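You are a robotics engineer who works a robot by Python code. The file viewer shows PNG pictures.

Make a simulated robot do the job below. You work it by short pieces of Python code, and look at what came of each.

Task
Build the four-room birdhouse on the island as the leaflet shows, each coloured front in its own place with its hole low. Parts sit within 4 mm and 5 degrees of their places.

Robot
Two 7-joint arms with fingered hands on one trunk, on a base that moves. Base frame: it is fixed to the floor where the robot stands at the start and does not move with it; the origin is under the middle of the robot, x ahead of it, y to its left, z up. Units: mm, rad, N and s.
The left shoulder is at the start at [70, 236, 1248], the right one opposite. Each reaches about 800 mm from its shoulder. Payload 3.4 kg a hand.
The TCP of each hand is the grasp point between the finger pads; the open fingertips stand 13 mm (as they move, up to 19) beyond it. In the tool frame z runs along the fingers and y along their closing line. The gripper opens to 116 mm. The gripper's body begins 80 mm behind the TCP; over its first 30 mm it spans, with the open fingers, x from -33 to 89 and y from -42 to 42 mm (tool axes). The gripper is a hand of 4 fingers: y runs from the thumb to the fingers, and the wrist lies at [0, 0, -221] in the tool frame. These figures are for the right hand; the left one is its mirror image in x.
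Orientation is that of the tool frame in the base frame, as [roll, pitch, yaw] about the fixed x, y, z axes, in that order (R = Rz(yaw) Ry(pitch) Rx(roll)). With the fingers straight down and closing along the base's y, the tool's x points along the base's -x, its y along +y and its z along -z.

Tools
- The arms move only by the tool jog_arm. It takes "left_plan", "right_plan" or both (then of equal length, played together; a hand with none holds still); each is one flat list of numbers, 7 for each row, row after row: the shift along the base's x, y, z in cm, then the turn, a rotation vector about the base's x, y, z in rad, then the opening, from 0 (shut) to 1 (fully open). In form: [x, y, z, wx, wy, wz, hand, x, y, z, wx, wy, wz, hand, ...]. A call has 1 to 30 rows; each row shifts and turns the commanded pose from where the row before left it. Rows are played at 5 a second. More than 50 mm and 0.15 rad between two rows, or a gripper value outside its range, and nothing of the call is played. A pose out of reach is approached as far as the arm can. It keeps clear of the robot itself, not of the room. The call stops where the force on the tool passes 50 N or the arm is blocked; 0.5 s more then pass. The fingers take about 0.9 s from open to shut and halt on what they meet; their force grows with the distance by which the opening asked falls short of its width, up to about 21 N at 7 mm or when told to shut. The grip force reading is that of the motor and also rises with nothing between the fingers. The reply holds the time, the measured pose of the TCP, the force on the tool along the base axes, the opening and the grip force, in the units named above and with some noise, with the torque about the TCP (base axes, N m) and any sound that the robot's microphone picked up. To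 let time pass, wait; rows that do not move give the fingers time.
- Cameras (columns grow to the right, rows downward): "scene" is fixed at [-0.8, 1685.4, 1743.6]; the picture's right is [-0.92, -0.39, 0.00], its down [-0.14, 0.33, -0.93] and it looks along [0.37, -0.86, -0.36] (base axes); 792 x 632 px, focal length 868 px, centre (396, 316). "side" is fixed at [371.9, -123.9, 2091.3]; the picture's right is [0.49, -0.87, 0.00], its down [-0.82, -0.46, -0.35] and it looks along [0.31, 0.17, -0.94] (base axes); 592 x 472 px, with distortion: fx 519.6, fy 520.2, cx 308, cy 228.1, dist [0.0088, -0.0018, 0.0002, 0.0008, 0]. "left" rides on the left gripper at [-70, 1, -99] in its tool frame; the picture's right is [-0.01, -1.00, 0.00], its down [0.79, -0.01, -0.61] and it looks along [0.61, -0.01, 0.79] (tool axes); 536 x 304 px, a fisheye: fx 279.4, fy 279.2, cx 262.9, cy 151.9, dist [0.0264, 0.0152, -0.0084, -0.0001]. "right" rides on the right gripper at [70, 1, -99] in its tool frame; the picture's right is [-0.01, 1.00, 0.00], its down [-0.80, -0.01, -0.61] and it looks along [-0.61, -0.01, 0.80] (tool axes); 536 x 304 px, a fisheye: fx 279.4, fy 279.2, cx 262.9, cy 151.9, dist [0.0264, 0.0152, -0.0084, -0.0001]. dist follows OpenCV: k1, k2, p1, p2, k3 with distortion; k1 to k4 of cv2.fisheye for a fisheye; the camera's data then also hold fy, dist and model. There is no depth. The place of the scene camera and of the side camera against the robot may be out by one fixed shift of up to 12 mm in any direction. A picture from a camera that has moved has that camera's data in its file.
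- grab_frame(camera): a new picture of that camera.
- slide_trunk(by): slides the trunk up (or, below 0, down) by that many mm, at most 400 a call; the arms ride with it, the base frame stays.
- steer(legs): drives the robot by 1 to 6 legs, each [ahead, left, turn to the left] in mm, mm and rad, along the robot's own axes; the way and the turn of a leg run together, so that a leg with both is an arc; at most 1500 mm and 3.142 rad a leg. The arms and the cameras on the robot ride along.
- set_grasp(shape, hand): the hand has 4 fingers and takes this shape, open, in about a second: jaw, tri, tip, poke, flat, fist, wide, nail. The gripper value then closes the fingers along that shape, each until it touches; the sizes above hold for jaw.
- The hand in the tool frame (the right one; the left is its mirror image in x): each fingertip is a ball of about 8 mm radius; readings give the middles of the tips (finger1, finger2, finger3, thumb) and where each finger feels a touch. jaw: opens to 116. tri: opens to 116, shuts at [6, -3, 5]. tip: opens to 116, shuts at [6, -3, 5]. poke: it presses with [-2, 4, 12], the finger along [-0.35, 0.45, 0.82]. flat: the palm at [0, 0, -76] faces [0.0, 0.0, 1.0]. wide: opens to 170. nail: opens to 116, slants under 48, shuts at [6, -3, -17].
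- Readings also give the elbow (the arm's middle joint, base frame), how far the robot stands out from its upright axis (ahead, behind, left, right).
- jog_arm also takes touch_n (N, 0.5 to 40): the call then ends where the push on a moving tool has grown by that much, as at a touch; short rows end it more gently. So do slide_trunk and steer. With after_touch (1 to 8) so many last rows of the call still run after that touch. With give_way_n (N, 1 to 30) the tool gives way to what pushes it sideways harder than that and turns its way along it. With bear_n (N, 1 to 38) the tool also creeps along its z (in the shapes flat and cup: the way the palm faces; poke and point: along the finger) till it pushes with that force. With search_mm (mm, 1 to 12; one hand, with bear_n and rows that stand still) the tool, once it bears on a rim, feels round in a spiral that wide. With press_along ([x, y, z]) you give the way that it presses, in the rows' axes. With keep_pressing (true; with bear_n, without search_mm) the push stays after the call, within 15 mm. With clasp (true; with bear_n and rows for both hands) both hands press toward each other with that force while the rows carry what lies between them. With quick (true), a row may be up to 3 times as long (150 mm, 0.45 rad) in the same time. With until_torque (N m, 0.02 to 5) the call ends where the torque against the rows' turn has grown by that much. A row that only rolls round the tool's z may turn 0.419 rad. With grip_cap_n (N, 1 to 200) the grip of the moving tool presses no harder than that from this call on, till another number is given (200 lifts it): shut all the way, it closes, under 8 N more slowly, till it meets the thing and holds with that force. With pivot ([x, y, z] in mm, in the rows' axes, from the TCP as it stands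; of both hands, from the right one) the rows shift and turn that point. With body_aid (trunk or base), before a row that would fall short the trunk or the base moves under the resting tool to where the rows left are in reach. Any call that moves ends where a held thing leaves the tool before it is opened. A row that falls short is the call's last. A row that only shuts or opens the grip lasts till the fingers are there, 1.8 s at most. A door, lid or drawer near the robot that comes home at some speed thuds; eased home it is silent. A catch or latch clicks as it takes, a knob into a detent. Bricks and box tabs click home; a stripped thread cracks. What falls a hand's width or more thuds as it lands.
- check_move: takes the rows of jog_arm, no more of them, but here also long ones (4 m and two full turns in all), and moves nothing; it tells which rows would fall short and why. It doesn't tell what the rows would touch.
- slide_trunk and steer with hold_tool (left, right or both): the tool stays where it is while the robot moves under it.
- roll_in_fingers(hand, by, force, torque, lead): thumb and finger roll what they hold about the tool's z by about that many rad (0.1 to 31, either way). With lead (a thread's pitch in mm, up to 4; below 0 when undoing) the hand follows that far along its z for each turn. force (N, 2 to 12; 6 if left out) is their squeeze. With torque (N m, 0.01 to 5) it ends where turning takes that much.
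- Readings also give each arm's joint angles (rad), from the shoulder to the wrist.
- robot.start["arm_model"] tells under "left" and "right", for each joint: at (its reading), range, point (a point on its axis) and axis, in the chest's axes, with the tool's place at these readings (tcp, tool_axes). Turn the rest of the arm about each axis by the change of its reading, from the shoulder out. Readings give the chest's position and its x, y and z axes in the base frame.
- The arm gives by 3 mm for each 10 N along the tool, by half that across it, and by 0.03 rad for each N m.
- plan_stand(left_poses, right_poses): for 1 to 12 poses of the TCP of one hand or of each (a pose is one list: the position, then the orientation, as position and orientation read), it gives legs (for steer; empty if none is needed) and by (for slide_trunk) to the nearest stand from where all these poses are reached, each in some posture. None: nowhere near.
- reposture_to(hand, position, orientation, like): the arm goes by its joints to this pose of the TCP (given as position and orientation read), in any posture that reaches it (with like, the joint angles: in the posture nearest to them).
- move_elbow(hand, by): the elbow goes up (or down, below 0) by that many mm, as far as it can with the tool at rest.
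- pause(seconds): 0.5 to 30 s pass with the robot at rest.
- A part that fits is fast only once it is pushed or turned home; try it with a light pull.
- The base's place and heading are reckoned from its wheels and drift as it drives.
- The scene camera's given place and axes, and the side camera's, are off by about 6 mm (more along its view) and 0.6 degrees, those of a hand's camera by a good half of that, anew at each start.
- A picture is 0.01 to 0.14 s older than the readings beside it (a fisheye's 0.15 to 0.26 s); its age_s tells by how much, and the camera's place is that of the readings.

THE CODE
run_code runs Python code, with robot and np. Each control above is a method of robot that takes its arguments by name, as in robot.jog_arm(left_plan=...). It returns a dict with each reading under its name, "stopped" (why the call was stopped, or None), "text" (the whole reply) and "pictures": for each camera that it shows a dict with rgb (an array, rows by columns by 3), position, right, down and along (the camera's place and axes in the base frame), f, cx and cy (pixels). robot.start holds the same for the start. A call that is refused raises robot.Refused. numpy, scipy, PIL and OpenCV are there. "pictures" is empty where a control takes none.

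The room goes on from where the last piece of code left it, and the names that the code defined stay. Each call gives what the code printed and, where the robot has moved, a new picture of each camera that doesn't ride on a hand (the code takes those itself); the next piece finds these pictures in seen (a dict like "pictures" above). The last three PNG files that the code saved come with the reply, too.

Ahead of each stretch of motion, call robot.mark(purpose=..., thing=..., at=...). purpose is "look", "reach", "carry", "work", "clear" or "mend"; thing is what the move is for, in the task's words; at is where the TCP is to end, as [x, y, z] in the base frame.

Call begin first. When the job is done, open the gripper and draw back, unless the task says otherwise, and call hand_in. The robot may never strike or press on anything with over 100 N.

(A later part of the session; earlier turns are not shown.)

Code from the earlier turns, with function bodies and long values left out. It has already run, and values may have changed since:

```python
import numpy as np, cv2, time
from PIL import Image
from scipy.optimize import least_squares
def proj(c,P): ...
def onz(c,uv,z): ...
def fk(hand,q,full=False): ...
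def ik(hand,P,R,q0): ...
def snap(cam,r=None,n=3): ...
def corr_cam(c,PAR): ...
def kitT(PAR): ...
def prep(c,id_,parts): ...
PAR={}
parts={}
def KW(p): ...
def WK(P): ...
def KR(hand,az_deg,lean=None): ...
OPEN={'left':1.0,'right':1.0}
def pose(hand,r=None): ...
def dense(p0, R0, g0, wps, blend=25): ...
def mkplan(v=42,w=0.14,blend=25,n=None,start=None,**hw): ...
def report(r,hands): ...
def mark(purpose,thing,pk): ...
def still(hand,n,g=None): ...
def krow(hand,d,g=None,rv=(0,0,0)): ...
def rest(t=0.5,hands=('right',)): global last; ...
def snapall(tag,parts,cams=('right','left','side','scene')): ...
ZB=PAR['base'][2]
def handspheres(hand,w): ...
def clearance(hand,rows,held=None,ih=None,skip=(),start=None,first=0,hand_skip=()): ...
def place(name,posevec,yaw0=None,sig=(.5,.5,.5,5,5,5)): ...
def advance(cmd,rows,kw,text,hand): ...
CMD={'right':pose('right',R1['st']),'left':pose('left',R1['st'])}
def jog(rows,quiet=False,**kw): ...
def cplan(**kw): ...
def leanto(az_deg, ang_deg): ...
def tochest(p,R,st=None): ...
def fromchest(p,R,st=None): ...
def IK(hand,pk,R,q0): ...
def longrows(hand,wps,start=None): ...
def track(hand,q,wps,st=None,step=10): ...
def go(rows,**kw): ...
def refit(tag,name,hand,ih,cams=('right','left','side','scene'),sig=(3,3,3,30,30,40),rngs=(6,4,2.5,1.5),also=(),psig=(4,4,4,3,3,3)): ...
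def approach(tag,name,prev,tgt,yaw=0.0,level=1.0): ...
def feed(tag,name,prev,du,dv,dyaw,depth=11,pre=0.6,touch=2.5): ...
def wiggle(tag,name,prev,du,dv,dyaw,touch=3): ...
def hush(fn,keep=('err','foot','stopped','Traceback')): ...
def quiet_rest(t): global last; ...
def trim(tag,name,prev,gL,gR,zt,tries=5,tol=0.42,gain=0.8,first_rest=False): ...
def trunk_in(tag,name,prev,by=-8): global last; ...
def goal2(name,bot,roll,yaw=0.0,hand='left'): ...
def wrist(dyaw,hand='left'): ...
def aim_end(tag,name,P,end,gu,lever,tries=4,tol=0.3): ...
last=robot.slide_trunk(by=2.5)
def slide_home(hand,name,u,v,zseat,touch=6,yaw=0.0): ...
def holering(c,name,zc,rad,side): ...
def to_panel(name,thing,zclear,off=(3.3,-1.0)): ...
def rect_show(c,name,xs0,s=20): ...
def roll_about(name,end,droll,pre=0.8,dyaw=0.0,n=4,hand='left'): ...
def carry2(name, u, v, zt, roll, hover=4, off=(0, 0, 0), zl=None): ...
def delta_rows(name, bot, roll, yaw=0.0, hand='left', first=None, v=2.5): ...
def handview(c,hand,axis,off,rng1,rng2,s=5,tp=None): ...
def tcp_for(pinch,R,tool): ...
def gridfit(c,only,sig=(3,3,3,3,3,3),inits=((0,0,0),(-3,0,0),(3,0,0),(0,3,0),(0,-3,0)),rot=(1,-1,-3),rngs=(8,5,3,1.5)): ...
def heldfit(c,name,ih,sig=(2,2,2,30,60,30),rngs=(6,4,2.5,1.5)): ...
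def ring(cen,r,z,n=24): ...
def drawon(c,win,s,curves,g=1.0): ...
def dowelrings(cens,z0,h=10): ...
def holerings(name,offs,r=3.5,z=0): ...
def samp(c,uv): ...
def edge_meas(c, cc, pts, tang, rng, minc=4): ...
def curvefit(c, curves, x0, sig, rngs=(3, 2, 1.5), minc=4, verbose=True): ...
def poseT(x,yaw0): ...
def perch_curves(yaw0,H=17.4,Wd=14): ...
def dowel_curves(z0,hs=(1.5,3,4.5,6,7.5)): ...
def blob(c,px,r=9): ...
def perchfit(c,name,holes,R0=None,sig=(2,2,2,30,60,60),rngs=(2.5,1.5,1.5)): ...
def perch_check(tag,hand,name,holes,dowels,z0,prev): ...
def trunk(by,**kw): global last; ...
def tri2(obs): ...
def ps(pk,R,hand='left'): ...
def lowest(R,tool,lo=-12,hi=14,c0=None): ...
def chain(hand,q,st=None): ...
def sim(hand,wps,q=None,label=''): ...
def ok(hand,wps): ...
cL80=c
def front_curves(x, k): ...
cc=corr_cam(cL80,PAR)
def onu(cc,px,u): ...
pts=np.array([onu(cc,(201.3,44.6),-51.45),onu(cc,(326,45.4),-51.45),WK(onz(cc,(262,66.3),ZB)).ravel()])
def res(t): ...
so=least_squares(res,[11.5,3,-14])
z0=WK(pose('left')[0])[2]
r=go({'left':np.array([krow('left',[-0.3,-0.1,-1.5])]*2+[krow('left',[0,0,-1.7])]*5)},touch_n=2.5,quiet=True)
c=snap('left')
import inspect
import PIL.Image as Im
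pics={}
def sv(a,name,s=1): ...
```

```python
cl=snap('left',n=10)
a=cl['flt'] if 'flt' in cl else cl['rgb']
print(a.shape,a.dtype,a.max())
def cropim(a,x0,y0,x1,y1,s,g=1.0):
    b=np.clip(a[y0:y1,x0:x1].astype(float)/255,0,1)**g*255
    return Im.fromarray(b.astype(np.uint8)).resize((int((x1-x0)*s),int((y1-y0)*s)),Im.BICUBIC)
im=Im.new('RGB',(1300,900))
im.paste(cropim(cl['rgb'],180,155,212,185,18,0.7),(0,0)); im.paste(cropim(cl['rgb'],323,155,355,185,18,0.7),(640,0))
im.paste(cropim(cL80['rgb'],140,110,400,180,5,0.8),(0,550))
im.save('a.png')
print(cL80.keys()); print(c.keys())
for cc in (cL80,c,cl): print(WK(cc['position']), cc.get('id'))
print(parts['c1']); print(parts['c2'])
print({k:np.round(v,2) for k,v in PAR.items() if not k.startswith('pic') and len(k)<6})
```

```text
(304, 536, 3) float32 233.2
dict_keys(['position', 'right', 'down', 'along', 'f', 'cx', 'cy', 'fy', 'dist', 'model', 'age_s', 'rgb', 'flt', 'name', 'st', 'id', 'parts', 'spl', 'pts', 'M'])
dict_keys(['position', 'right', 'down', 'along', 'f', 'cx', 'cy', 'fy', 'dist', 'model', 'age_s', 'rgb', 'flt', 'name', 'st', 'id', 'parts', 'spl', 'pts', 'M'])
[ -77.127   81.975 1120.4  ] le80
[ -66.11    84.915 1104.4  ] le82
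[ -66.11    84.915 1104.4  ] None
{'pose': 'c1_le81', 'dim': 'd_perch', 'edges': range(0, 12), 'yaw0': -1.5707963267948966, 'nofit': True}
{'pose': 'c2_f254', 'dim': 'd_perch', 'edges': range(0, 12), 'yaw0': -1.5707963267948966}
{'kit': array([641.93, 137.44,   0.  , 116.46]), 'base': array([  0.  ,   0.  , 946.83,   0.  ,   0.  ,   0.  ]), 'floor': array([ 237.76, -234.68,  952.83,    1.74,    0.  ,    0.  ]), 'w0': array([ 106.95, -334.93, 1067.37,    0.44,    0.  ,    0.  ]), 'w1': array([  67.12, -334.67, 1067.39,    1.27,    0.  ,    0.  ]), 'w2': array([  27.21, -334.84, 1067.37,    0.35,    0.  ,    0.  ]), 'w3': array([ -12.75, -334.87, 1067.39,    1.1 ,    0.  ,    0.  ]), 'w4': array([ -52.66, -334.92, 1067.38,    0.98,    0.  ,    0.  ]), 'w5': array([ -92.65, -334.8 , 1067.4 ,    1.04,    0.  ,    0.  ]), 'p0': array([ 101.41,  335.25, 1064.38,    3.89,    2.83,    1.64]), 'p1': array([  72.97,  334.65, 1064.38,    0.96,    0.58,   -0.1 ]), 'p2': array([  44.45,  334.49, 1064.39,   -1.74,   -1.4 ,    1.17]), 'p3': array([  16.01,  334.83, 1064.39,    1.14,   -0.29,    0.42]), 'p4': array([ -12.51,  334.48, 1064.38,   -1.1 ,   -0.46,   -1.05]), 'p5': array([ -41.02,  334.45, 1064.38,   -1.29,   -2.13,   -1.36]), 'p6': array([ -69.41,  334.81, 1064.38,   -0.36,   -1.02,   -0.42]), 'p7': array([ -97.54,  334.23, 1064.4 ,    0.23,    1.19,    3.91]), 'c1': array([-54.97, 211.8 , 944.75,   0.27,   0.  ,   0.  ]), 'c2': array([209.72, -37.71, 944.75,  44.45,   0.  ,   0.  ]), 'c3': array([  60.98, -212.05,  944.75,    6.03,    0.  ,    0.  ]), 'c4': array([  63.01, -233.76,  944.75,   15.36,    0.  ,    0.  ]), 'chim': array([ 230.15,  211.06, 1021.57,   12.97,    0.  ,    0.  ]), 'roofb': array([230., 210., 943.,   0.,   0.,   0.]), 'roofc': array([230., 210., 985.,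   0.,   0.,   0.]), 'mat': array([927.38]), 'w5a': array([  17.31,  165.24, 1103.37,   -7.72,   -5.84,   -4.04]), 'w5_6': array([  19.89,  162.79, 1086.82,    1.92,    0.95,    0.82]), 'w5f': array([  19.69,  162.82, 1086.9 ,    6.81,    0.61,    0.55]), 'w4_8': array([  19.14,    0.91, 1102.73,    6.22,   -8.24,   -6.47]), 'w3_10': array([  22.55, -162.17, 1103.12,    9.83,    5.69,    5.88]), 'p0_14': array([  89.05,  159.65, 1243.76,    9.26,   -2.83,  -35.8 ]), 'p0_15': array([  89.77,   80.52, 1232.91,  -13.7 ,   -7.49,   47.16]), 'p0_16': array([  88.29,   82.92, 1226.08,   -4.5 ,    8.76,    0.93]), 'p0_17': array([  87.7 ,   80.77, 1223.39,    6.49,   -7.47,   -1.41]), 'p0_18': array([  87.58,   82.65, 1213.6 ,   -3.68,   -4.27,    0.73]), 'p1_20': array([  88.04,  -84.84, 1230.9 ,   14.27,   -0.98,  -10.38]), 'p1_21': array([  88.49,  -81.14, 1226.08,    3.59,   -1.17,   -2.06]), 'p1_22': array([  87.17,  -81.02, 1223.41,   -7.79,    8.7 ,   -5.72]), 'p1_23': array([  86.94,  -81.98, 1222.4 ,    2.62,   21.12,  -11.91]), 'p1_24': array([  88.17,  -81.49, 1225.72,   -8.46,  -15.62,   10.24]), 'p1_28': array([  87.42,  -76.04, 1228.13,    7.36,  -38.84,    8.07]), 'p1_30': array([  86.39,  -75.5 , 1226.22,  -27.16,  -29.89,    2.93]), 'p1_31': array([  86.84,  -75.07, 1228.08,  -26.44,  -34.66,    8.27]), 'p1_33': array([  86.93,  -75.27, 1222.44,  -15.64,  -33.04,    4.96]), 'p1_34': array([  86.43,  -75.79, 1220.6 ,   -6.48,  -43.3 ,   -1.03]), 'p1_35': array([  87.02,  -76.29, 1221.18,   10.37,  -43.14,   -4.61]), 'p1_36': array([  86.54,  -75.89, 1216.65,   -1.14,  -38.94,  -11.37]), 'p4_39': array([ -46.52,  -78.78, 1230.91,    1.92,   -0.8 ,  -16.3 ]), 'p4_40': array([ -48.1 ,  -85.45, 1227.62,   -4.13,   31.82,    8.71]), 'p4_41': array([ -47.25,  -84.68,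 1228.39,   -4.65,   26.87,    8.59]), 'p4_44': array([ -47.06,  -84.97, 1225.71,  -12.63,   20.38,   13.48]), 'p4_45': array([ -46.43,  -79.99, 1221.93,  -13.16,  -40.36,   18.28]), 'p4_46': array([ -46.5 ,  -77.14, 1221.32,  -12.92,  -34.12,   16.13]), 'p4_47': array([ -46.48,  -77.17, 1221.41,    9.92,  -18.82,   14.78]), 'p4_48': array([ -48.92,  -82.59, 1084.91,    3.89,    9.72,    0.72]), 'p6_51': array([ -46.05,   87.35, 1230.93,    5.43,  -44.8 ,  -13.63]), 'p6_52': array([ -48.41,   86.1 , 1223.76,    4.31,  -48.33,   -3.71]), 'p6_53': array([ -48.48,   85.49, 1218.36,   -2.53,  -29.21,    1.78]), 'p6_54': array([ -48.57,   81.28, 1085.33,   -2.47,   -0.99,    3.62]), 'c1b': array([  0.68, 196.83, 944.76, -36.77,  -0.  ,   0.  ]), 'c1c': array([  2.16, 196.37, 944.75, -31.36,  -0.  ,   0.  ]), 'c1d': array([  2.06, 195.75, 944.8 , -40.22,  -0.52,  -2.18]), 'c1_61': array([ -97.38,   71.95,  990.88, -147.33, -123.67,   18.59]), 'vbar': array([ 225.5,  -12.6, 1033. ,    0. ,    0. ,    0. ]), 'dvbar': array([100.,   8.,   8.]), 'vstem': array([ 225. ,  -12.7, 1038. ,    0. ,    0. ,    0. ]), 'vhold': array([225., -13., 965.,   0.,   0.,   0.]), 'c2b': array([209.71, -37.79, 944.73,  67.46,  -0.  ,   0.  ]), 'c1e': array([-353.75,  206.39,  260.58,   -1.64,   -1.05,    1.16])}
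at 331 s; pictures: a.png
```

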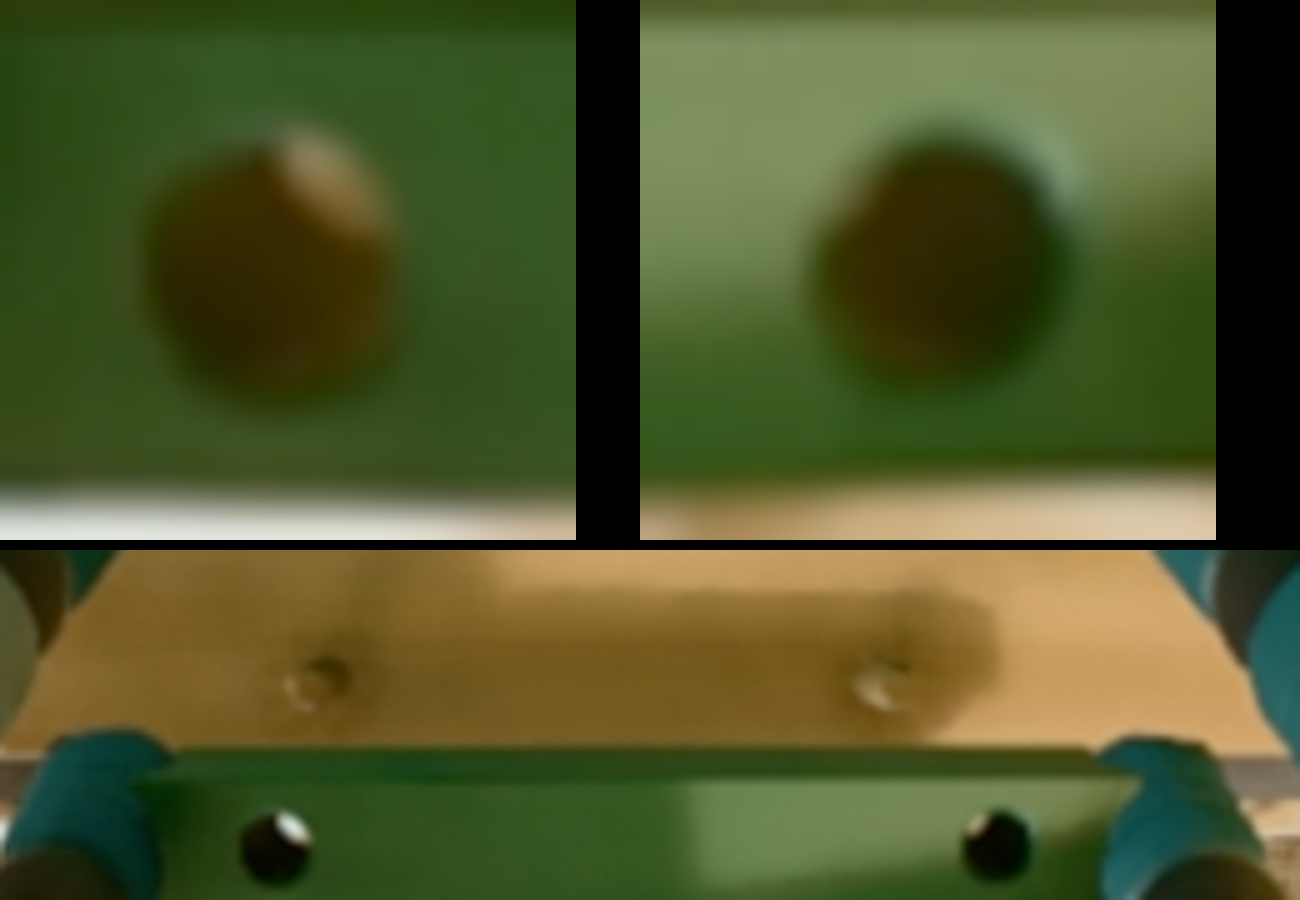

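```python
import dis,io
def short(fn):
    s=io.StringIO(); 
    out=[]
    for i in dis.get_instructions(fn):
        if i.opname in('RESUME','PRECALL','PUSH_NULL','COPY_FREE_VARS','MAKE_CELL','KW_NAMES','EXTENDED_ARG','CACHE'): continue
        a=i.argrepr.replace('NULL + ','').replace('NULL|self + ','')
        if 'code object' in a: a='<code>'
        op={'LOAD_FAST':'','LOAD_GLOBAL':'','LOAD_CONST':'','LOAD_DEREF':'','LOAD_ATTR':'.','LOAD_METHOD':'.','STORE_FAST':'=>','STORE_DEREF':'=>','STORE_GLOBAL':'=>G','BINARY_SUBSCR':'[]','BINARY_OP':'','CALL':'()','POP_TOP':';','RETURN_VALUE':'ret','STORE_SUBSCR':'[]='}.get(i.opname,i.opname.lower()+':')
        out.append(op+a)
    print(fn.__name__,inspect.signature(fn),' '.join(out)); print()
for fn in (krow,jog,go,advance,still,rest,quiet_rest,mark,cplan,mkplan,place,trunk,ok,report): short(fn)
print(krow('left',[0.4,-1,0]))
print(OPEN)
```

```text
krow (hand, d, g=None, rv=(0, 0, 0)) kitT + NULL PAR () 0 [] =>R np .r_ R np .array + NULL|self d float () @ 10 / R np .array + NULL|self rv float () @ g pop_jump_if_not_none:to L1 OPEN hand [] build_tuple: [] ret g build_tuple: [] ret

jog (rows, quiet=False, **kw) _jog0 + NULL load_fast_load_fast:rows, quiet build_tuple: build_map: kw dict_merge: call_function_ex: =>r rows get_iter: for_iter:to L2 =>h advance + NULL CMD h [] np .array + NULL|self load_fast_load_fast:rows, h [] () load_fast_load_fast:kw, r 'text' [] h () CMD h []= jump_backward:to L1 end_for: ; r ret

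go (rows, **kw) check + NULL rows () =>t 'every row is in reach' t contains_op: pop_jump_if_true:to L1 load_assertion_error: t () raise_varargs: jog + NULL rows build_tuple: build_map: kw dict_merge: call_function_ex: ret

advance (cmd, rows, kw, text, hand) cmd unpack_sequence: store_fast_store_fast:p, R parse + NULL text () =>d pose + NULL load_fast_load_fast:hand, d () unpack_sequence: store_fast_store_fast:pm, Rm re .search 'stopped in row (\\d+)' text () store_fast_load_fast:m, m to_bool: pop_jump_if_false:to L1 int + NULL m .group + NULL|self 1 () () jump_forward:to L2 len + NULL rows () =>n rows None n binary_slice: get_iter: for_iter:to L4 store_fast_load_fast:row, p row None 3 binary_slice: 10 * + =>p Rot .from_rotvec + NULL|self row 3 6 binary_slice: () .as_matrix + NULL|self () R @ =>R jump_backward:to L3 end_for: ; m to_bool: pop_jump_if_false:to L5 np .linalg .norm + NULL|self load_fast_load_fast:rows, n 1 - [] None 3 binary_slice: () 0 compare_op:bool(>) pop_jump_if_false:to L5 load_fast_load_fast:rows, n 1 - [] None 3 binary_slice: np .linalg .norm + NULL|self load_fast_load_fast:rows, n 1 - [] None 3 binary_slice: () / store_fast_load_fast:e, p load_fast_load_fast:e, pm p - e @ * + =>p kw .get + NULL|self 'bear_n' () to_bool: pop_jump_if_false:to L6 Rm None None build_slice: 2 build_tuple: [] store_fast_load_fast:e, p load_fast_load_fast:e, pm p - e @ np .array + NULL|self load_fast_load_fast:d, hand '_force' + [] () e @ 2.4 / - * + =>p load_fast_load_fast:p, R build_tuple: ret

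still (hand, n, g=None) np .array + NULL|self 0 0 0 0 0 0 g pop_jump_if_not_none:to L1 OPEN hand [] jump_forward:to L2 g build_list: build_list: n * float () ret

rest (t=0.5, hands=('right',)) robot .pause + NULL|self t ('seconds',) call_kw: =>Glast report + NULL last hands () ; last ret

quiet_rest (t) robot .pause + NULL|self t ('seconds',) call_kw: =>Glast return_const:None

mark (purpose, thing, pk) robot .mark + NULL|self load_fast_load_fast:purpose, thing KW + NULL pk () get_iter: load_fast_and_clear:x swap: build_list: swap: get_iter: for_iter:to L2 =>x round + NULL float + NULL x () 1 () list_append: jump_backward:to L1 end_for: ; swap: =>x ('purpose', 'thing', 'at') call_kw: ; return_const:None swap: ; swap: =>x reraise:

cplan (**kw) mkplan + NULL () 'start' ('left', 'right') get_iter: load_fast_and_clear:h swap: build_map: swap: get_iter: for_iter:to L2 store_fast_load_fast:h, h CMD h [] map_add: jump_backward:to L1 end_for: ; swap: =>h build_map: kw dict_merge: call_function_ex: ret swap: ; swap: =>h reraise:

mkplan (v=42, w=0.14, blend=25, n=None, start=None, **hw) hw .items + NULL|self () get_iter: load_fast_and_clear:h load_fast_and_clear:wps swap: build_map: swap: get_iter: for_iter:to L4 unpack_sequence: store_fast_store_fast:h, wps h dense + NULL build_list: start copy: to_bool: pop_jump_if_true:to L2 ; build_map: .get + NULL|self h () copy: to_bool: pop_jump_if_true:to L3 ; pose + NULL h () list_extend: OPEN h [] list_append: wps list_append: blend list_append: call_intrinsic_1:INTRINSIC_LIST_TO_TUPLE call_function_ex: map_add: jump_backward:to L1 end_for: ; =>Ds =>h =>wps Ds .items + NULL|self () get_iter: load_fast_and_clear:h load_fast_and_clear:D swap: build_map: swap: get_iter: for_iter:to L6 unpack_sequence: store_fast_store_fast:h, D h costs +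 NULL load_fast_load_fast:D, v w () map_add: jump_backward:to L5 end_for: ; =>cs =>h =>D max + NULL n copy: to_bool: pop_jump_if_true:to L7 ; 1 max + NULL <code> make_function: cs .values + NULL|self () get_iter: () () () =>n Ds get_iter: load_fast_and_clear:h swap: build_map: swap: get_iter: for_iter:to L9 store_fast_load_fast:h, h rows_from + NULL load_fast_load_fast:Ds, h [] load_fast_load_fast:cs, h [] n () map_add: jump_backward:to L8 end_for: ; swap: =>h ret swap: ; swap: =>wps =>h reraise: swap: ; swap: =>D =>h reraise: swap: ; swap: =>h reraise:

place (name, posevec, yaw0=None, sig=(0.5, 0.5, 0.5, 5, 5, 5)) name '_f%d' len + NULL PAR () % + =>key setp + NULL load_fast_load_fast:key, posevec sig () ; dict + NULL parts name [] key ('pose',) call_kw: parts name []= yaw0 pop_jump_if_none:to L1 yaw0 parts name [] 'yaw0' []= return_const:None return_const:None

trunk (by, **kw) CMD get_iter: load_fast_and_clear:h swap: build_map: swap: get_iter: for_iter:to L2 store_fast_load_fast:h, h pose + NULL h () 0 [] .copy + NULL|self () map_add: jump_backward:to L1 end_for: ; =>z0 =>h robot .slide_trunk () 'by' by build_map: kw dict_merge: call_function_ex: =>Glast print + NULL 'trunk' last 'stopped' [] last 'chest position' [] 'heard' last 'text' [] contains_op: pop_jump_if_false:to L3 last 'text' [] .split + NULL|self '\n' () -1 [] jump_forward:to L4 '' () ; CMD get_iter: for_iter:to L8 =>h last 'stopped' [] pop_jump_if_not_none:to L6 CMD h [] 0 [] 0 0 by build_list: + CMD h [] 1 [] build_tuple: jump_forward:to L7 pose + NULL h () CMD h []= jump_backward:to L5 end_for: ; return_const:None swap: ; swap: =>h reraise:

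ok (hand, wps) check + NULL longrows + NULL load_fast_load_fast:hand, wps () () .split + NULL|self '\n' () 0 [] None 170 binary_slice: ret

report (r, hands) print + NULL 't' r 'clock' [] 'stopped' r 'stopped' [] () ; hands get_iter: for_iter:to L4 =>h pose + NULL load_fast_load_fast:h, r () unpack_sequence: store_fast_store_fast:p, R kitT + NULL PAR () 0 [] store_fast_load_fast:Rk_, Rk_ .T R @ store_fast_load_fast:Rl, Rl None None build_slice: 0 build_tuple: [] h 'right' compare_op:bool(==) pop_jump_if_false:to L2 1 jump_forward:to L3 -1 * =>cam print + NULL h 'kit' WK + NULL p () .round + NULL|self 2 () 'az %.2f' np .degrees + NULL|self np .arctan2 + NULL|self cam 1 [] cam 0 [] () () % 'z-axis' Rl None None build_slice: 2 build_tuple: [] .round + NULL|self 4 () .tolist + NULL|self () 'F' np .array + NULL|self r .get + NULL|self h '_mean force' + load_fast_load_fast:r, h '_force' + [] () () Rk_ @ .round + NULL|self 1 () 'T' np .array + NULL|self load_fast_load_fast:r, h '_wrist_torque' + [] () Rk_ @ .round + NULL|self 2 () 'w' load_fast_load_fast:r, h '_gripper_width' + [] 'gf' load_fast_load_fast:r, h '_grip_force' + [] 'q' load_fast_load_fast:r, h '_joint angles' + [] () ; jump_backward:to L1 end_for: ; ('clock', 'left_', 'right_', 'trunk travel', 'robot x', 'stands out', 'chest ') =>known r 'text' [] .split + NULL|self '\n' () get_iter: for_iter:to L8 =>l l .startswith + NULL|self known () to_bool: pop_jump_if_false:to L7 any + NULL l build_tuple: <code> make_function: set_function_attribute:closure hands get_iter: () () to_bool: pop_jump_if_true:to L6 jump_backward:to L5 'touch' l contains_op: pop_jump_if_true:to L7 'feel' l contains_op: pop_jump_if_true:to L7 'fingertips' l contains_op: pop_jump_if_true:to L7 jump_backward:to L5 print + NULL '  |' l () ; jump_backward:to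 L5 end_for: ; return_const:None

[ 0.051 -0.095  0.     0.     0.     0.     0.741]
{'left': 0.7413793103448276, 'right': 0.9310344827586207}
at 331 s; pictures: none, as the robot has not moved
```

```python
mark('mend','left green perch',[-78,80.5,975])
rows=np.array([krow('left',[0.4,-1.1,0])]+[krow('left',[0,0,-1.5])]*6)
r=jog({'left':rows},touch_n=3)
rest(0.5,('left',))
```

```text
t 332.6 stopped None
left kit [-79.49  80.74 977.2 ] az 0.01 z-axis [0.4942, -0.0175, -0.8692] F [-0.3  0.6  0.5] T [ 0.02 -0.   -0.03] w 86.6 gf 0.2 q [1.405, 0.251, -2.384, 2.098, -2.705, 1.283, 0.763]
  | left_fingertips: [[-18.5, 50.6, 4.8], [19.6, 53.6, 3.9], [19.0, -54.3, 3.5], [-17.2, -50.8, 5.3]]
  | left_touch: [-, [19.1, 49.6, 1.1], [19.2, -50.2, 2.0], -]
  | left joints allow a turn about the tool's z of: [4.014, -2.443]
t 333.1 stopped None
left kit [-79.39  80.73 977.1 ] az 0.01 z-axis [0.4942, -0.0175, -0.8692] F [-0.6  0.2 -0. ] T [ 0.    0.02 -0.06] w 86.6 gf 0.2 q [1.405, 0.251, -2.386, 2.098, -2.705, 1.281, 0.763]
  | left_fingertips: [[-18.5, 50.6, 4.8], [19.6, 53.6, 3.9], [19.0, -54.3, 3.5], [-17.2, -50.8, 5.3]]
  | left_touch: [-, [18.7, 49.1, 1.1], [19.1, -50.2, 2.1], -]
at 333 s; pictures: scene, side
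```

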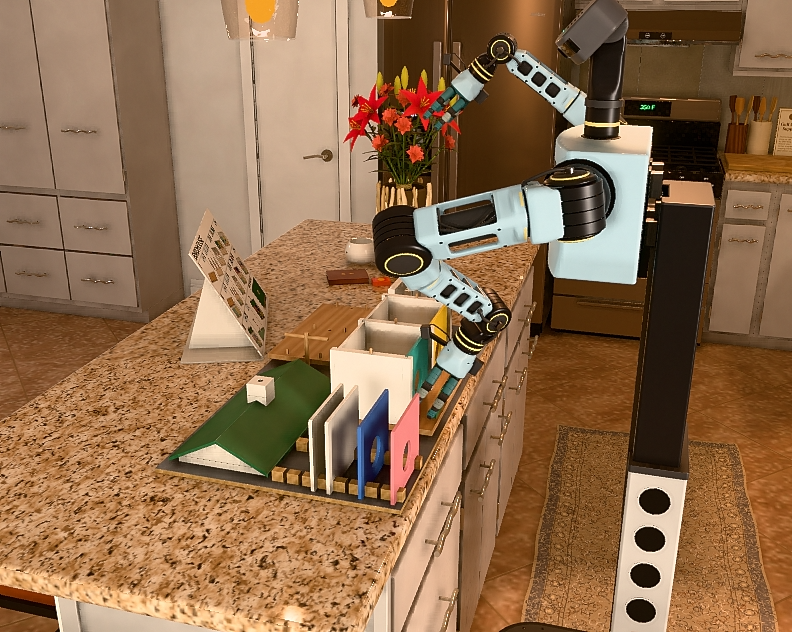

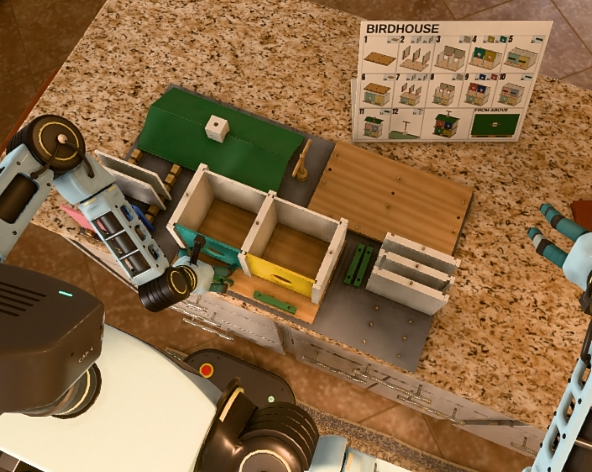

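```python
cl2=snap('left',n=8)
im=Im.new('RGB',(1340,1300))
im.paste(cropim(cl2['rgb'],0,0,536,304,2.5,0.8),(0,0))
im.paste(cropim(cl2['rgb'],180,155,212,185,18,0.7),(0,760)); im.paste(cropim(cl2['rgb'],323,155,355,185,18,0.7),(640,760))
im.save('a.png')
```

```text
at 333 s; pictures: a.png
```

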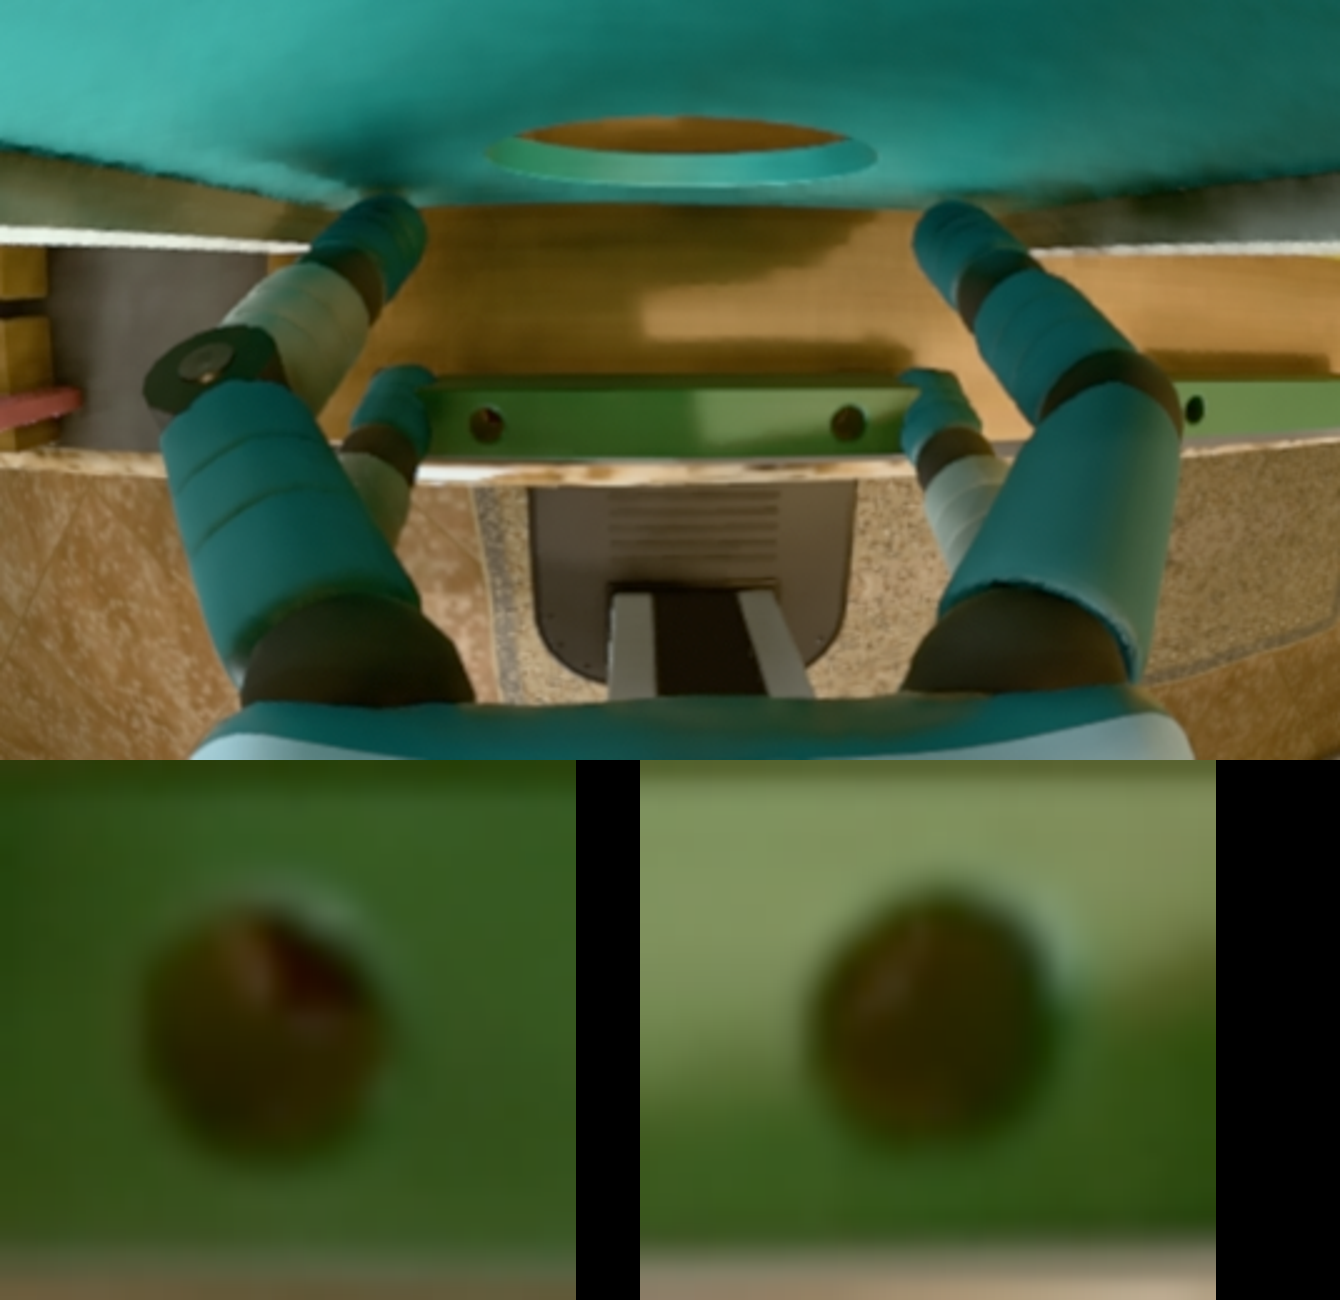

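```python
rows=np.array([krow('left',[0,0,-1.3])]*2)
r=jog({'left':rows},touch_n=3,quiet=True)
mark('clear','left green perch',[-79,80.7,975])
rows=np.array([krow('left',[0,0,0],g/116) for g in (93,93,101,101,108,108,108,108)])
OPEN['left']=108/116
r=jog({'left':rows})
for i in range(5):
    print(last.get('left_touch'),last['left_gripper_width'],last['left_fingertips'])
    t=last.get('left_touch')
    if t is None or all(x is None for x in t): break
    quiet_rest(0.8)
report(last,('left',))
```

```text
t 336.6 stopped None
left kit [-78.45  81.83 973.5 ] az -0.11 z-axis [0.4924, -0.0175, -0.8702] F [ 0.7 -0.8  3.2] T [0.07 0.04 0.  ] w 105.8 gf 0.0 q [1.4, 0.251, -2.389, 2.094, -2.709, 1.281, 0.764]
  | left_fingertips: [[-19.5, 61.5, 2.9], [19.2, 54.9, 5.6], [19.4, -55.3, 5.9], [-18.5, -61.8, 5.7]]
  | left_touch: [-, [19.1, 49.9, -1.5], [19.2, -50.6, 0.2], -]
  | left joints allow a turn about the tool's z of: [4.014, -2.443]
[None, [19.1, 49.9, -1.5], [19.2, -50.6, 0.2], None] 105.8 [[-19.5, 61.5, 2.9], [19.2, 54.9, 5.6], [19.4, -55.3, 5.9], [-18.5, -61.8, 5.7]]
None 106.5 [[-19.5, 61.5, 2.9], [19.3, 57.6, 6.0], [18.7, -56.0, 6.3], [-18.5, -61.8, 5.7]]
t 337.4 stopped None
left kit [-78.33  82.02 973.  ] az 0.12 z-axis [0.4951, -0.0165, -0.8687] F [-0.  -0.6  1.4] T [-0.   -0.02  0.02] w 106.5 gf 0.0 q [1.398, 0.251, -2.391, 2.094, -2.714, 1.281, 0.768]
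  | left_fingertips: [[-19.5, 61.5, 2.9], [19.3, 57.6, 6.0], [18.7, -56.0, 6.3], [-18.5, -61.8, 5.7]]
at 337 s; pictures: scene, side
```

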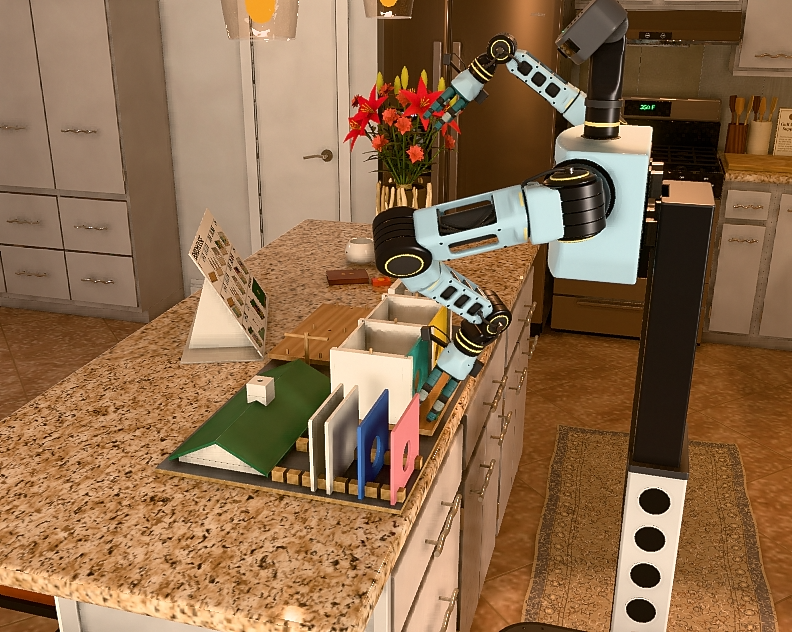

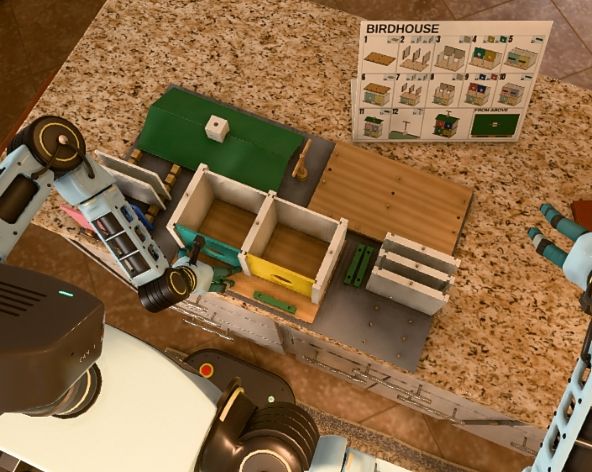

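```python
cl3=snap('left',n=6)
cropim(cl3['rgb'],0,0,536,304,2.5,0.8).save('a.png')
for fn in (track,tochest,fromchest,chain,sim,IK,ik,fk,ps,KR,leanto,tcp_for,dense,longrows,handspheres,clearance): short(fn)
for h in ('left','right'):
    m=robot.start['arm_model'][h]
    print(h,m)
```

```text
elf np .array + NULL|self w 0 [] float () () ; Rs .append + NULL|self len + NULL w () 2 compare_op:bool(<) pop_jump_if_true:to L2 w 1 [] pop_jump_if_not_none:to L3 Rs -1 [] jump_forward:to L4 w 1 [] () ; Gs .append + NULL|self len + NULL w () 3 compare_op:bool(<) pop_jump_if_true:to L5 w 2 [] pop_jump_if_not_none:to L6 Gs -1 [] jump_forward:to L7 w 2 [] () ; jump_backward:to L1 end_for: ; len + NULL P () 1 - =>n np .linspace + NULL|self 0 n 200 n * 1 + () =>ts np .array + NULL|self P () =>P np .stack + NULL|self range + NULL 3 () get_iter: load_fast_and_clear:i swap: build_list: swap: get_iter: for_iter:to L10 =>i np .interp + NULL|self ts range + NULL n 1 + () P None None build_slice: i build_tuple: [] () list_append: jump_backward:to L9 end_for: ; swap: =>i 1 () =>pos range + NULL 1 n () get_iter: for_iter:to L16 =>k np .linalg .norm + NULL|self load_fast_load_fast:P, k [] load_fast_load_fast:P, k 1 - [] - () =>la np .linalg .norm + NULL|self load_fast_load_fast:P, k 1 + [] load_fast_load_fast:P, k [] - () =>lb la 1e-06 compare_op:bool(<) pop_jump_if_true:to L12 lb 1e-06 compare_op:bool(<) pop_jump_if_false:to L13 jump_backward:to L11 hasattr + NULL blend '__len__' () to_bool: pop_jump_if_false:to L14 load_fast_load_fast:blend, k 1 - [] jump_forward:to L15 blend =>bl min + NULL 0.5 bl la / () =>fa min + NULL 0.5 bl lb / () =>fb load_fast_load_fast:P, k [] load_fast_load_fast:P, k 1 - [] load_fast_load_fast:P, k [] - fa * + =>A_ load_fast_load_fast:P, k [] load_fast_load_fast:P,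 k 1 + [] load_fast_load_fast:P, k [] - fb * + =>B_ load_fast_load_fast:ts, k fa - compare_op:> load_fast_load_fast:ts, k fb + compare_op:< & =>m np .where + NULL|self ts m [] k compare_op:< 0.5 ts m [] k fa - - * max + NULL fa 1e-09 () / 0.5 0.5 ts m [] k - * max + NULL fb 1e-09 () / + () None None build_slice: None build_tuple: [] =>s 1 s - 2 ** A_ * 2 s * 1 s - * load_fast_load_fast:P, k [] * + s s * B_ * + pos m []= jump_backward:to L11 end_for: ; Slerp + NULL range + NULL n 1 + () Rot .from_matrix + NULL|self np .array + NULL|self Rs () () () ts () =>rot np .interp + NULL|self ts range + NULL n 1 + () Gs () =>g pos rot g build_tuple: ret swap: ; swap: =>i reraise:

longrows (hand, wps, start=None) start copy: to_bool: pop_jump_if_true:to L1 ; CMD hand [] unpack_sequence: store_fast_store_fast:p, R build_list: =>rows wps get_iter: for_iter:to L3 unpack_sequence: store_fast_store_fast:pk, Rn KW + NULL pk () store_fast_load_fast:P, rows .append + NULL|self np .r_ load_fast_load_fast:P, p - 10 / Rot .from_matrix + NULL|self load_fast_load_fast:Rn, R .T @ () .as_rotvec + NULL|self () OPEN hand [] build_tuple: [] () ; load_fast_load_fast:P, Rn store_fast_store_fast:R, p jump_backward:to L2 end_for: ; hand np .array + NULL|self rows () build_map: ret

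handspheres (hand, w) build_list: store_fast_load_fast:S, w 2 / 8 + =>yt np .clip + NULL|self yt 19.5 - 46.5 / -0.3 1 () =>f yt 5 8 build_tuple: yt 9 + f 8 * - -12 8.5 build_tuple: 45 f 12 * + -35 f 3 * - 11 build_tuple: (28, -75, 12) build_list: =>j (-19, 19) get_iter: for_iter:to L8 =>sx (-1, 1) get_iter: for_iter:to L7 =>sy zip + NULL j None -1 binary_slice: j 1 None binary_slice: () get_iter: for_iter:to L6 unpack_sequence: store_fast_store_fast:a, b np .linspace + NULL|self 0 1 5 () get_iter: for_iter:to L5 =>t np .array + NULL|self a () np .array + NULL|self b () a - t * + store_fast_load_fast:x, S .append + NULL|self load_fast_load_fast:sx, sy x 0 [] * x 1 [] x 2 [] build_list: () ; jump_backward:to L4 end_for: ; jump_backward:to L3 end_for: ; jump_backward:to L2 end_for: ; jump_backward:to L1 end_for: ; hand 'right' compare_op:bool(==) pop_jump_if_false:to L9 1 jump_forward:to L10 -1 =>m (-92, -110, -130) get_iter: for_iter:to L16 =>z (-21, 0, 21) get_iter: for_iter:to L15 =>x (-30, 0, 30) get_iter: for_iter:to L14 store_fast_load_fast:y, S .append + NULL|self load_fast_load_fast:x, y z 13 build_list: () ; jump_backward:to L13 end_for: ; jump_backward:to L12 end_for: ; jump_backward:to L11 end_for: ; load_fast_load_fast:S, m 78 * 0 -108 17 build_list: m 50 * 0 -112 10 build_list: m unary_negative: 42 * 0 -115 16 build_list: build_list: (0, 0, -165, 36) list_extend: build_list: (0, 0, -221, 50) list_extend: build_list: += =>S np .array + NULL|self S float () ret

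clearance (hand, rows, held=None, ih=None, skip=(), start=None, first=0, hand_skip=()) start copy: to_bool: pop_jump_if_true:to L1 ; pose + NULL hand () unpack_sequence: store_fast_store_fast:p, R build_map: =>res held pop_jump_if_not_none:to L2 None jump_forward:to L3 boxpts + NULL PAR parts held [] 'dim' [] [] 17 () ih 0 [] .T @ ih 1 [] + =>pts enumerate + NULL rows () get_iter: for_iter:to L15 unpack_sequence: store_fast_store_fast:i, row range + NULL 3 () get_iter: for_iter:to L14 =>k load_fast_load_fast:p, row None 3 binary_slice: 10 * 3 / + =>p Rot .from_rotvec + NULL|self row 3 6 binary_slice: 3 / () .as_matrix + NULL|self () R @ =>R load_fast_load_fast:i, first compare_op:bool(<) pop_jump_if_false:to L6 jump_backward:to L5 handspheres + NULL load_fast_load_fast:hand, row 6 [] 116 * () store_fast_load_fast:S, S None None build_slice: None 3 build_slice: build_tuple: [] R .T @ p + =>Sw parts .items + NULL|self () get_iter: for_iter:to L13 unpack_sequence: =>n =>q n held compare_op:bool(==) pop_jump_if_true:to L8 n skip contains_op: pop_jump_if_false:to L9 jump_backward:to L7 n hand_skip contains_op: pop_jump_if_false:to L10 boxdist + NULL Sw q () S None None build_slice: 3 build_tuple: [] - .min + NULL|self () =>d d res .get + NULL|self 'hand-' n + (99,) () 0 [] compare_op:bool(<) pop_jump_if_false:to L10 round + NULL d 1 () i build_tuple: res 'hand-' n + []= pts pop_jump_if_not_none:to L11 jump_backward:to L7 boxdist + NULL load_fast_load_fast:pts, R .T @ p + q () .min + NULL|self () =>d d res .get + NULL|self 'held-' n + (99,) () 0 [] compare_op:bool(<) pop_jump_if_true:to L12 jump_backward:to L7 round + NULL d 1 () i build_tuple: res 'held-' n + []= jump_backward:to L7 end_for: ; jump_backward:to L5 end_for: ; jump_backward:to L4 end_for: ; sorted + NULL res .items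 + NULL|self () get_iter: load_fast_and_clear:k load_fast_and_clear:v swap: build_list: swap: get_iter: for_iter:to L18 unpack_sequence: =>k =>v v 0 [] 25 compare_op:bool(<) pop_jump_if_true:to L17 jump_backward:to L16 k float + NULL v 0 [] () v 1 [] build_tuple: list_append: jump_backward:to L16 end_for: ; swap: =>v =>k <code> make_function: ('key',) call_kw: ret swap: ; swap: =>v =>k reraise:

left {'at': [0.8032, 1.97065, -0.37734, 2.49826, -1.03655, 1.61391, -0.8608], 'range': [[-1.15192, 2.96706], [-0.40143, 2.56563], [-2.56563, 2.56563], [0.03491, 2.51327], [-2.86234, 2.86234], [-2.00713, 2.00713], [-3.00197, 3.00197]], 'point': [[68.8, 169.2, 0.1], [68.8, 236.1, 0.1], [45.8, 311.7, 22.3], [17.6, 492.2, 86.4], [106.8, 448.1, 105.4], [263.2, 313.7, 114.5], [263.3, 313.7, 59.5]], 'axis': [[0.0, -1.0, 0.0], [0.6937, 0.0, 0.7203], [0.2804, -0.9211, -0.27], [0.3613, 0.3619, -0.8594], [-0.7578, 0.651, -0.0444], [0.6516, 0.7586, 0.0008], [-0.0015, 0.0002, 1.0]], 'slides': [False, False, False, False, False, False, False], 'tcp': [263.5, 313.7, -106.9], 'tool_axes': [[-1.0, -0.0004, -0.0015], [-0.0004, 1.0, -0.0002], [0.0015, -0.0002, -1.0]]}
right {'at': [0.40631, 1.9258, 0.03281, 2.24781, -1.02625, 1.70065, 2.21674], 'range': [[-1.15192, 2.96706], [-0.40143, 2.56563], [-2.56563, 2.56563], [0.03491, 2.51327], [-2.86234, 2.86234], [-2.00713, 2.00713], [-3.00197, 3.00197]], 'point': [[68.8, -169.1, 0.2], [68.8, -236.0, 0.2], [57.5, -313.0, 26.4], [57.1, -492.2, 99.6], [147.2, -455.0, 127.1], [310.7, -331.9, 154.0], [310.8, -331.9, 99.0]], 'axis': [[0.0, -1.0, 0.0], [-0.9182, 0.0, -0.396], [-0.1376, -0.9377, 0.3192], [-0.4013, 0.3474, 0.8475], [0.7921, 0.5963, 0.1307], [-0.6013, 0.799, -0.001], [0.0016, -0.0001, -1.0]], 'slides': [False, False, False, False, False, False, False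], 'tcp': [311.1, -331.9, -67.4], 'tool_axes': [[-1.0, 0.0008, -0.0016], [0.0008, 1.0, -0.0001], [0.0016, -0.0001, -1.0]]}
at 337 s; pictures: a.png
```

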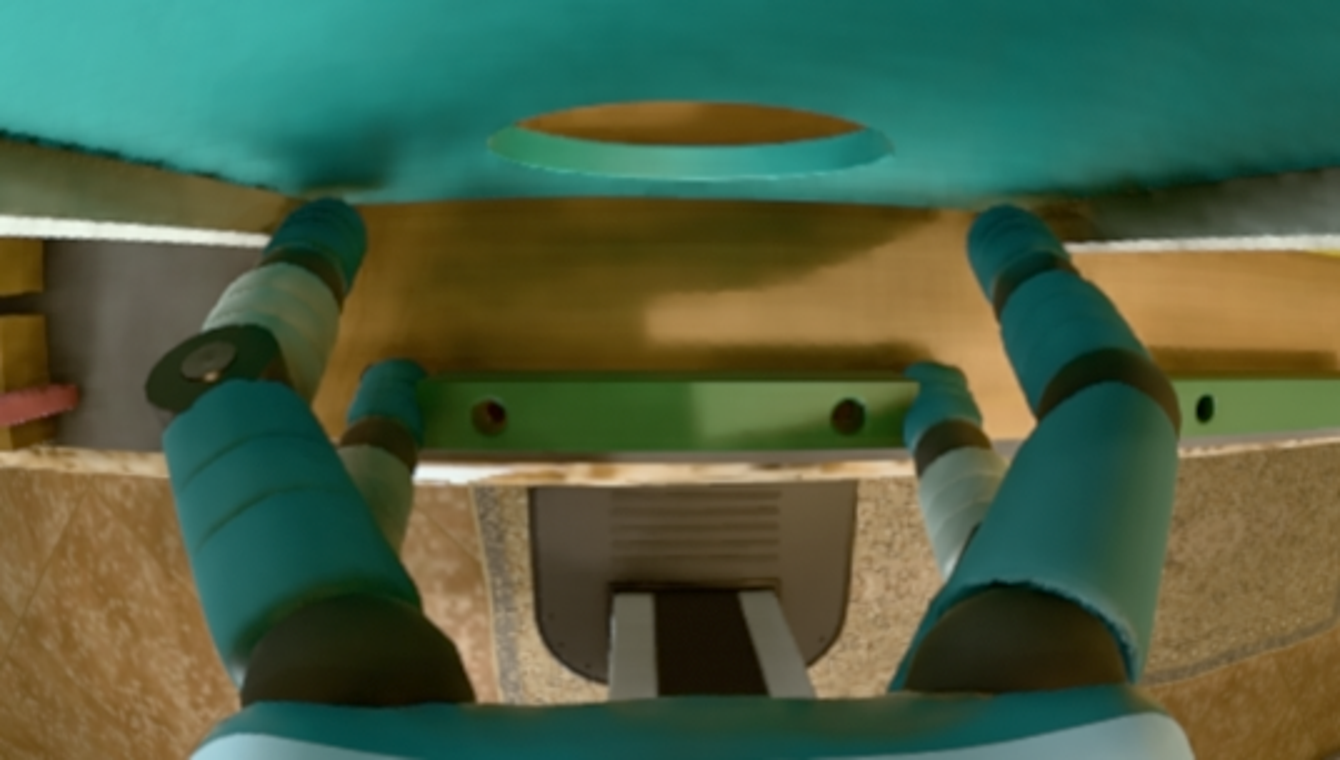

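```python
for fn in (track,tochest,chain,sim,IK,ik,ps,KR,leanto,tcp_for): short(fn)
```

```text
track (hand, q, wps, st=None, step=10) np .array + NULL|self q float () =>q np .array + NULL|self AM hand [] 'range' [] () =>rg fk + NULL load_fast_load_fast:hand, q () unpack_sequence: store_fast_store_fast:p, R 0 =>worst wps get_iter: for_iter:to L10 unpack_sequence: store_fast_store_fast:pk, Rn tochest + NULL KW + NULL pk () load_fast_load_fast:Rn, st () unpack_sequence: store_fast_store_fast:P, Rc fk + NULL load_fast_load_fast:hand, q () unpack_sequence: store_fast_store_fast:p0, R0 Rot .from_matrix + NULL|self load_fast_load_fast:Rc, R0 .T @ () .as_rotvec + NULL|self () =>rv int + NULL max + NULL np .linalg .norm + NULL|self load_fast_load_fast:P, p0 - () step / np .linalg .norm + NULL|self rv () 0.05 / () () 1 + =>n range + NULL 1 n 1 + () get_iter: for_iter:to L9 =>k load_fast_load_fast:p0, P p0 - k * n / + =>Pt Rot .from_rotvec + NULL|self rv k * n / () .as_matrix + NULL|self () R0 @ =>Rt range + NULL 2 () get_iter: for_iter:to L8 =>it jac + NULL load_fast_load_fast:hand, q () unpack_sequence: store_fast_store_fast:p, R =>Jm np .r_ Pt p - 200 Rot .from_matrix + NULL|self Rt R .T @ () .as_rotvec + NULL|self () * build_tuple: [] =>e np .ones + NULL|self 7 bool () =>fr range + NULL 3 () get_iter: for_iter:to L6 =>_ Jm fr * =>Jf Jf .T np .linalg .solve + NULL|self Jf Jf .T @ 4 np .eye + NULL|self 6 () * + e () @ =>dq q dq + rg None None build_slice: 0 build_tuple: [] compare_op:< q dq + rg None None build_slice: 1 build_tuple: [] compare_op:> | fr & =>bad bad .any + NULL|self () to_bool: pop_jump_if_true:to L5 ; jump_forward:to L7 fr bad unary_invert: &= =>fr jump_backward:to L4 end_for: ; np .clip + NULL|self q load_fast_check:dq + rg None None build_slice: 0 build_tuple: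 [] rg None None build_slice: 1 build_tuple: [] () =>q jump_backward:to L3 end_for: ; max + NULL worst np .linalg .norm + NULL|self fk + NULL load_fast_load_fast:hand, q () 0 [] Pt - () () =>worst jump_backward:to L2 end_for: ; jump_backward:to L1 end_for: ; q round + NULL worst 1 () build_tuple: ret

tochest (p, R, st=None) st copy: to_bool: pop_jump_if_true:to L1 ; last =>st np .array + NULL|self st 'chest axes' [] () store_fast_load_fast:ca, p np .array + NULL|self st 'chest position' [] () - ca .T @ load_fast_load_fast:ca, R @ build_tuple: ret

chain (hand, q, st=None) st copy: to_bool: pop_jump_if_true:to L1 ; last =>st AM hand [] =>m np .eye + NULL|self 3 () =>R np .zeros + NULL|self 3 () =>t build_list: =>out range + NULL 7 () get_iter: for_iter:to L3 =>i np .array + NULL|self m 'point' [] i [] float () store_fast_load_fast:p, out .append + NULL|self load_fast_load_fast:R, p @ t + () ; Rot .from_rotvec + NULL|self np .array + NULL|self m 'axis' [] i [] () load_fast_load_fast:q, i [] m 'at' [] i [] - * () .as_matrix + NULL|self () store_fast_load_fast:Ri, t load_fast_load_fast:R, p load_fast_load_fast:Ri, p @ - @ + store_fast_load_fast:t, R Ri @ =>R jump_backward:to L2 end_for: ; np .array + NULL|self st 'chest axes' [] () .T =>Rc np .array + NULL|self out get_iter: load_fast_and_clear:p swap: build_list: swap: get_iter: for_iter:to L5 =>p WK + NULL load_fast_load_fast:Rc, p @ np .array + NULL|self st 'chest position' [] () + () list_append: jump_backward:to L4 end_for: ; swap: =>p () ret swap: ; swap: =>p reraise:

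sim (hand, wps, q=None, label='') q pop_jump_if_not_none:to L1 np .array + NULL|self last hand '_joint angles' + [] () jump_forward:to L2 q =>q wps get_iter: for_iter:to L4 =>w track + NULL load_fast_load_fast:hand, q w build_list: () unpack_sequence: store_fast_store_fast:q, e chain + NULL load_fast_load_fast:hand, q () =>ch print + NULL label np .round + NULL|self w 0 [] () .tolist + NULL|self () 'q' q .round + NULL|self 2 () .tolist + NULL|self () 'err' e 'elbow' ch 3 [] .round + NULL|self 0 () .tolist + NULL|self () 'wrist' ch 5 [] .round + NULL|self 0 () .tolist + NULL|self () () ; jump_backward:to L3 end_for: ; q ret

IK (hand, pk, R, q0) ik + NULL hand build_list: tochest + NULL KW + NULL pk () R () list_extend: np .array + NULL|self q0 float () list_append: call_intrinsic_1:INTRINSIC_LIST_TO_TUPLE call_function_ex: ret

ik (hand, P, R, q0) AM hand [] =>m np .array + NULL|self m 'range' [] () =>rg np .clip + NULL|self q0 rg None None build_slice: 0 build_tuple: [] 0.001 + rg None None build_slice: 1 build_tuple: [] 0.001 - () =>q0 P R hand q0 build_tuple: <code> make_function: set_function_attribute:closure =>f least_squares + NULL f q0 rg None None build_slice: 0 build_tuple: [] rg None None build_slice: 1 build_tuple: [] build_tuple: ('bounds',) call_kw: store_fast_load_fast:s, s .x np .linalg .norm + NULL|self s .fun None 6 binary_slice: () build_tuple: ret

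ps (pk, R, hand='left') Rot .from_matrix + NULL|self R () .as_euler + NULL|self 'xyz' () =>o nop: robot .plan_stand () build_map: hand '_poses' + list + NULL map + NULL float np .r_ KW + NULL pk () o build_tuple: [] () () build_list: build_map: dict_merge: call_function_ex: =>out isinstance + NULL out dict () to_bool: pop_jump_if_false:to L1 out .get + NULL|self 'legs' () out .get + NULL|self 'by' () build_tuple: ret out ret push_exc_info: Exception check_exc_match: pop_jump_if_false:to L2 =>e 'refused ' str + NULL e () + swap: pop_except: None =>e delete_fast:e ret None =>e delete_fast:e reraise: reraise: copy: pop_except: reraise:

KR (hand, az_deg, lean=None) kitT + NULL PAR () 0 [] toolR + NULL hand np .radians + NULL|self az_deg () lean () @ ret

leanto (az_deg, ang_deg) np .radians + NULL|self az_deg () =>a np .radians + NULL|self ang_deg () np .array + NULL|self np .sin + NULL|self a () np .cos + NULL|self a () unary_negative: 0 build_list: () * ret

tcp_for (pinch, R, tool) WK + NULL KW + NULL pinch () R np .array + NULL|self tool float () @ - () ret
at 337 s; pictures: none, as the robot has not moved
```

```python
mark('clear','left green perch',[-79,82,978])
OPEN['left']=112/116
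rows=np.array([krow('left',[0,0,1.5])]*3+[krow('left',[0,0,0])]*3)
r=jog({'left':rows})
def stand(dv=0,dz=0,du=0,base=None):
    b=base or last
    st={'chest axes':b['chest axes'],'chest position':list(np.array(b['chest position'])+kitT(PAR)[0]@np.array([du,dv,dz]))}
    return st
print(WK(last['chest position']))
```

```text
t 338.8 stopped None
left kit [-77.81  83.87 976.6 ] az 0.12 z-axis [0.4951, -0.0165, -0.8687] F [ 0.2 -0.4 -0. ] T [0.01 0.02 0.  ] w 111.1 gf 0.2 q [1.408, 0.258, -2.386, 2.105, -2.707, 1.283, 0.763]
  | left_fingertips: [[-18.7, 63.6, 3.9], [19.1, 64.0, 4.8], [18.9, -64.1, 4.1], [-18.2, -64.4, 5.6]]
  | left joints allow a turn about the tool's z of: [4.014, -2.443]
[-410.093   15.617 1418.8  ]
at 339 s; pictures: scene, side
```

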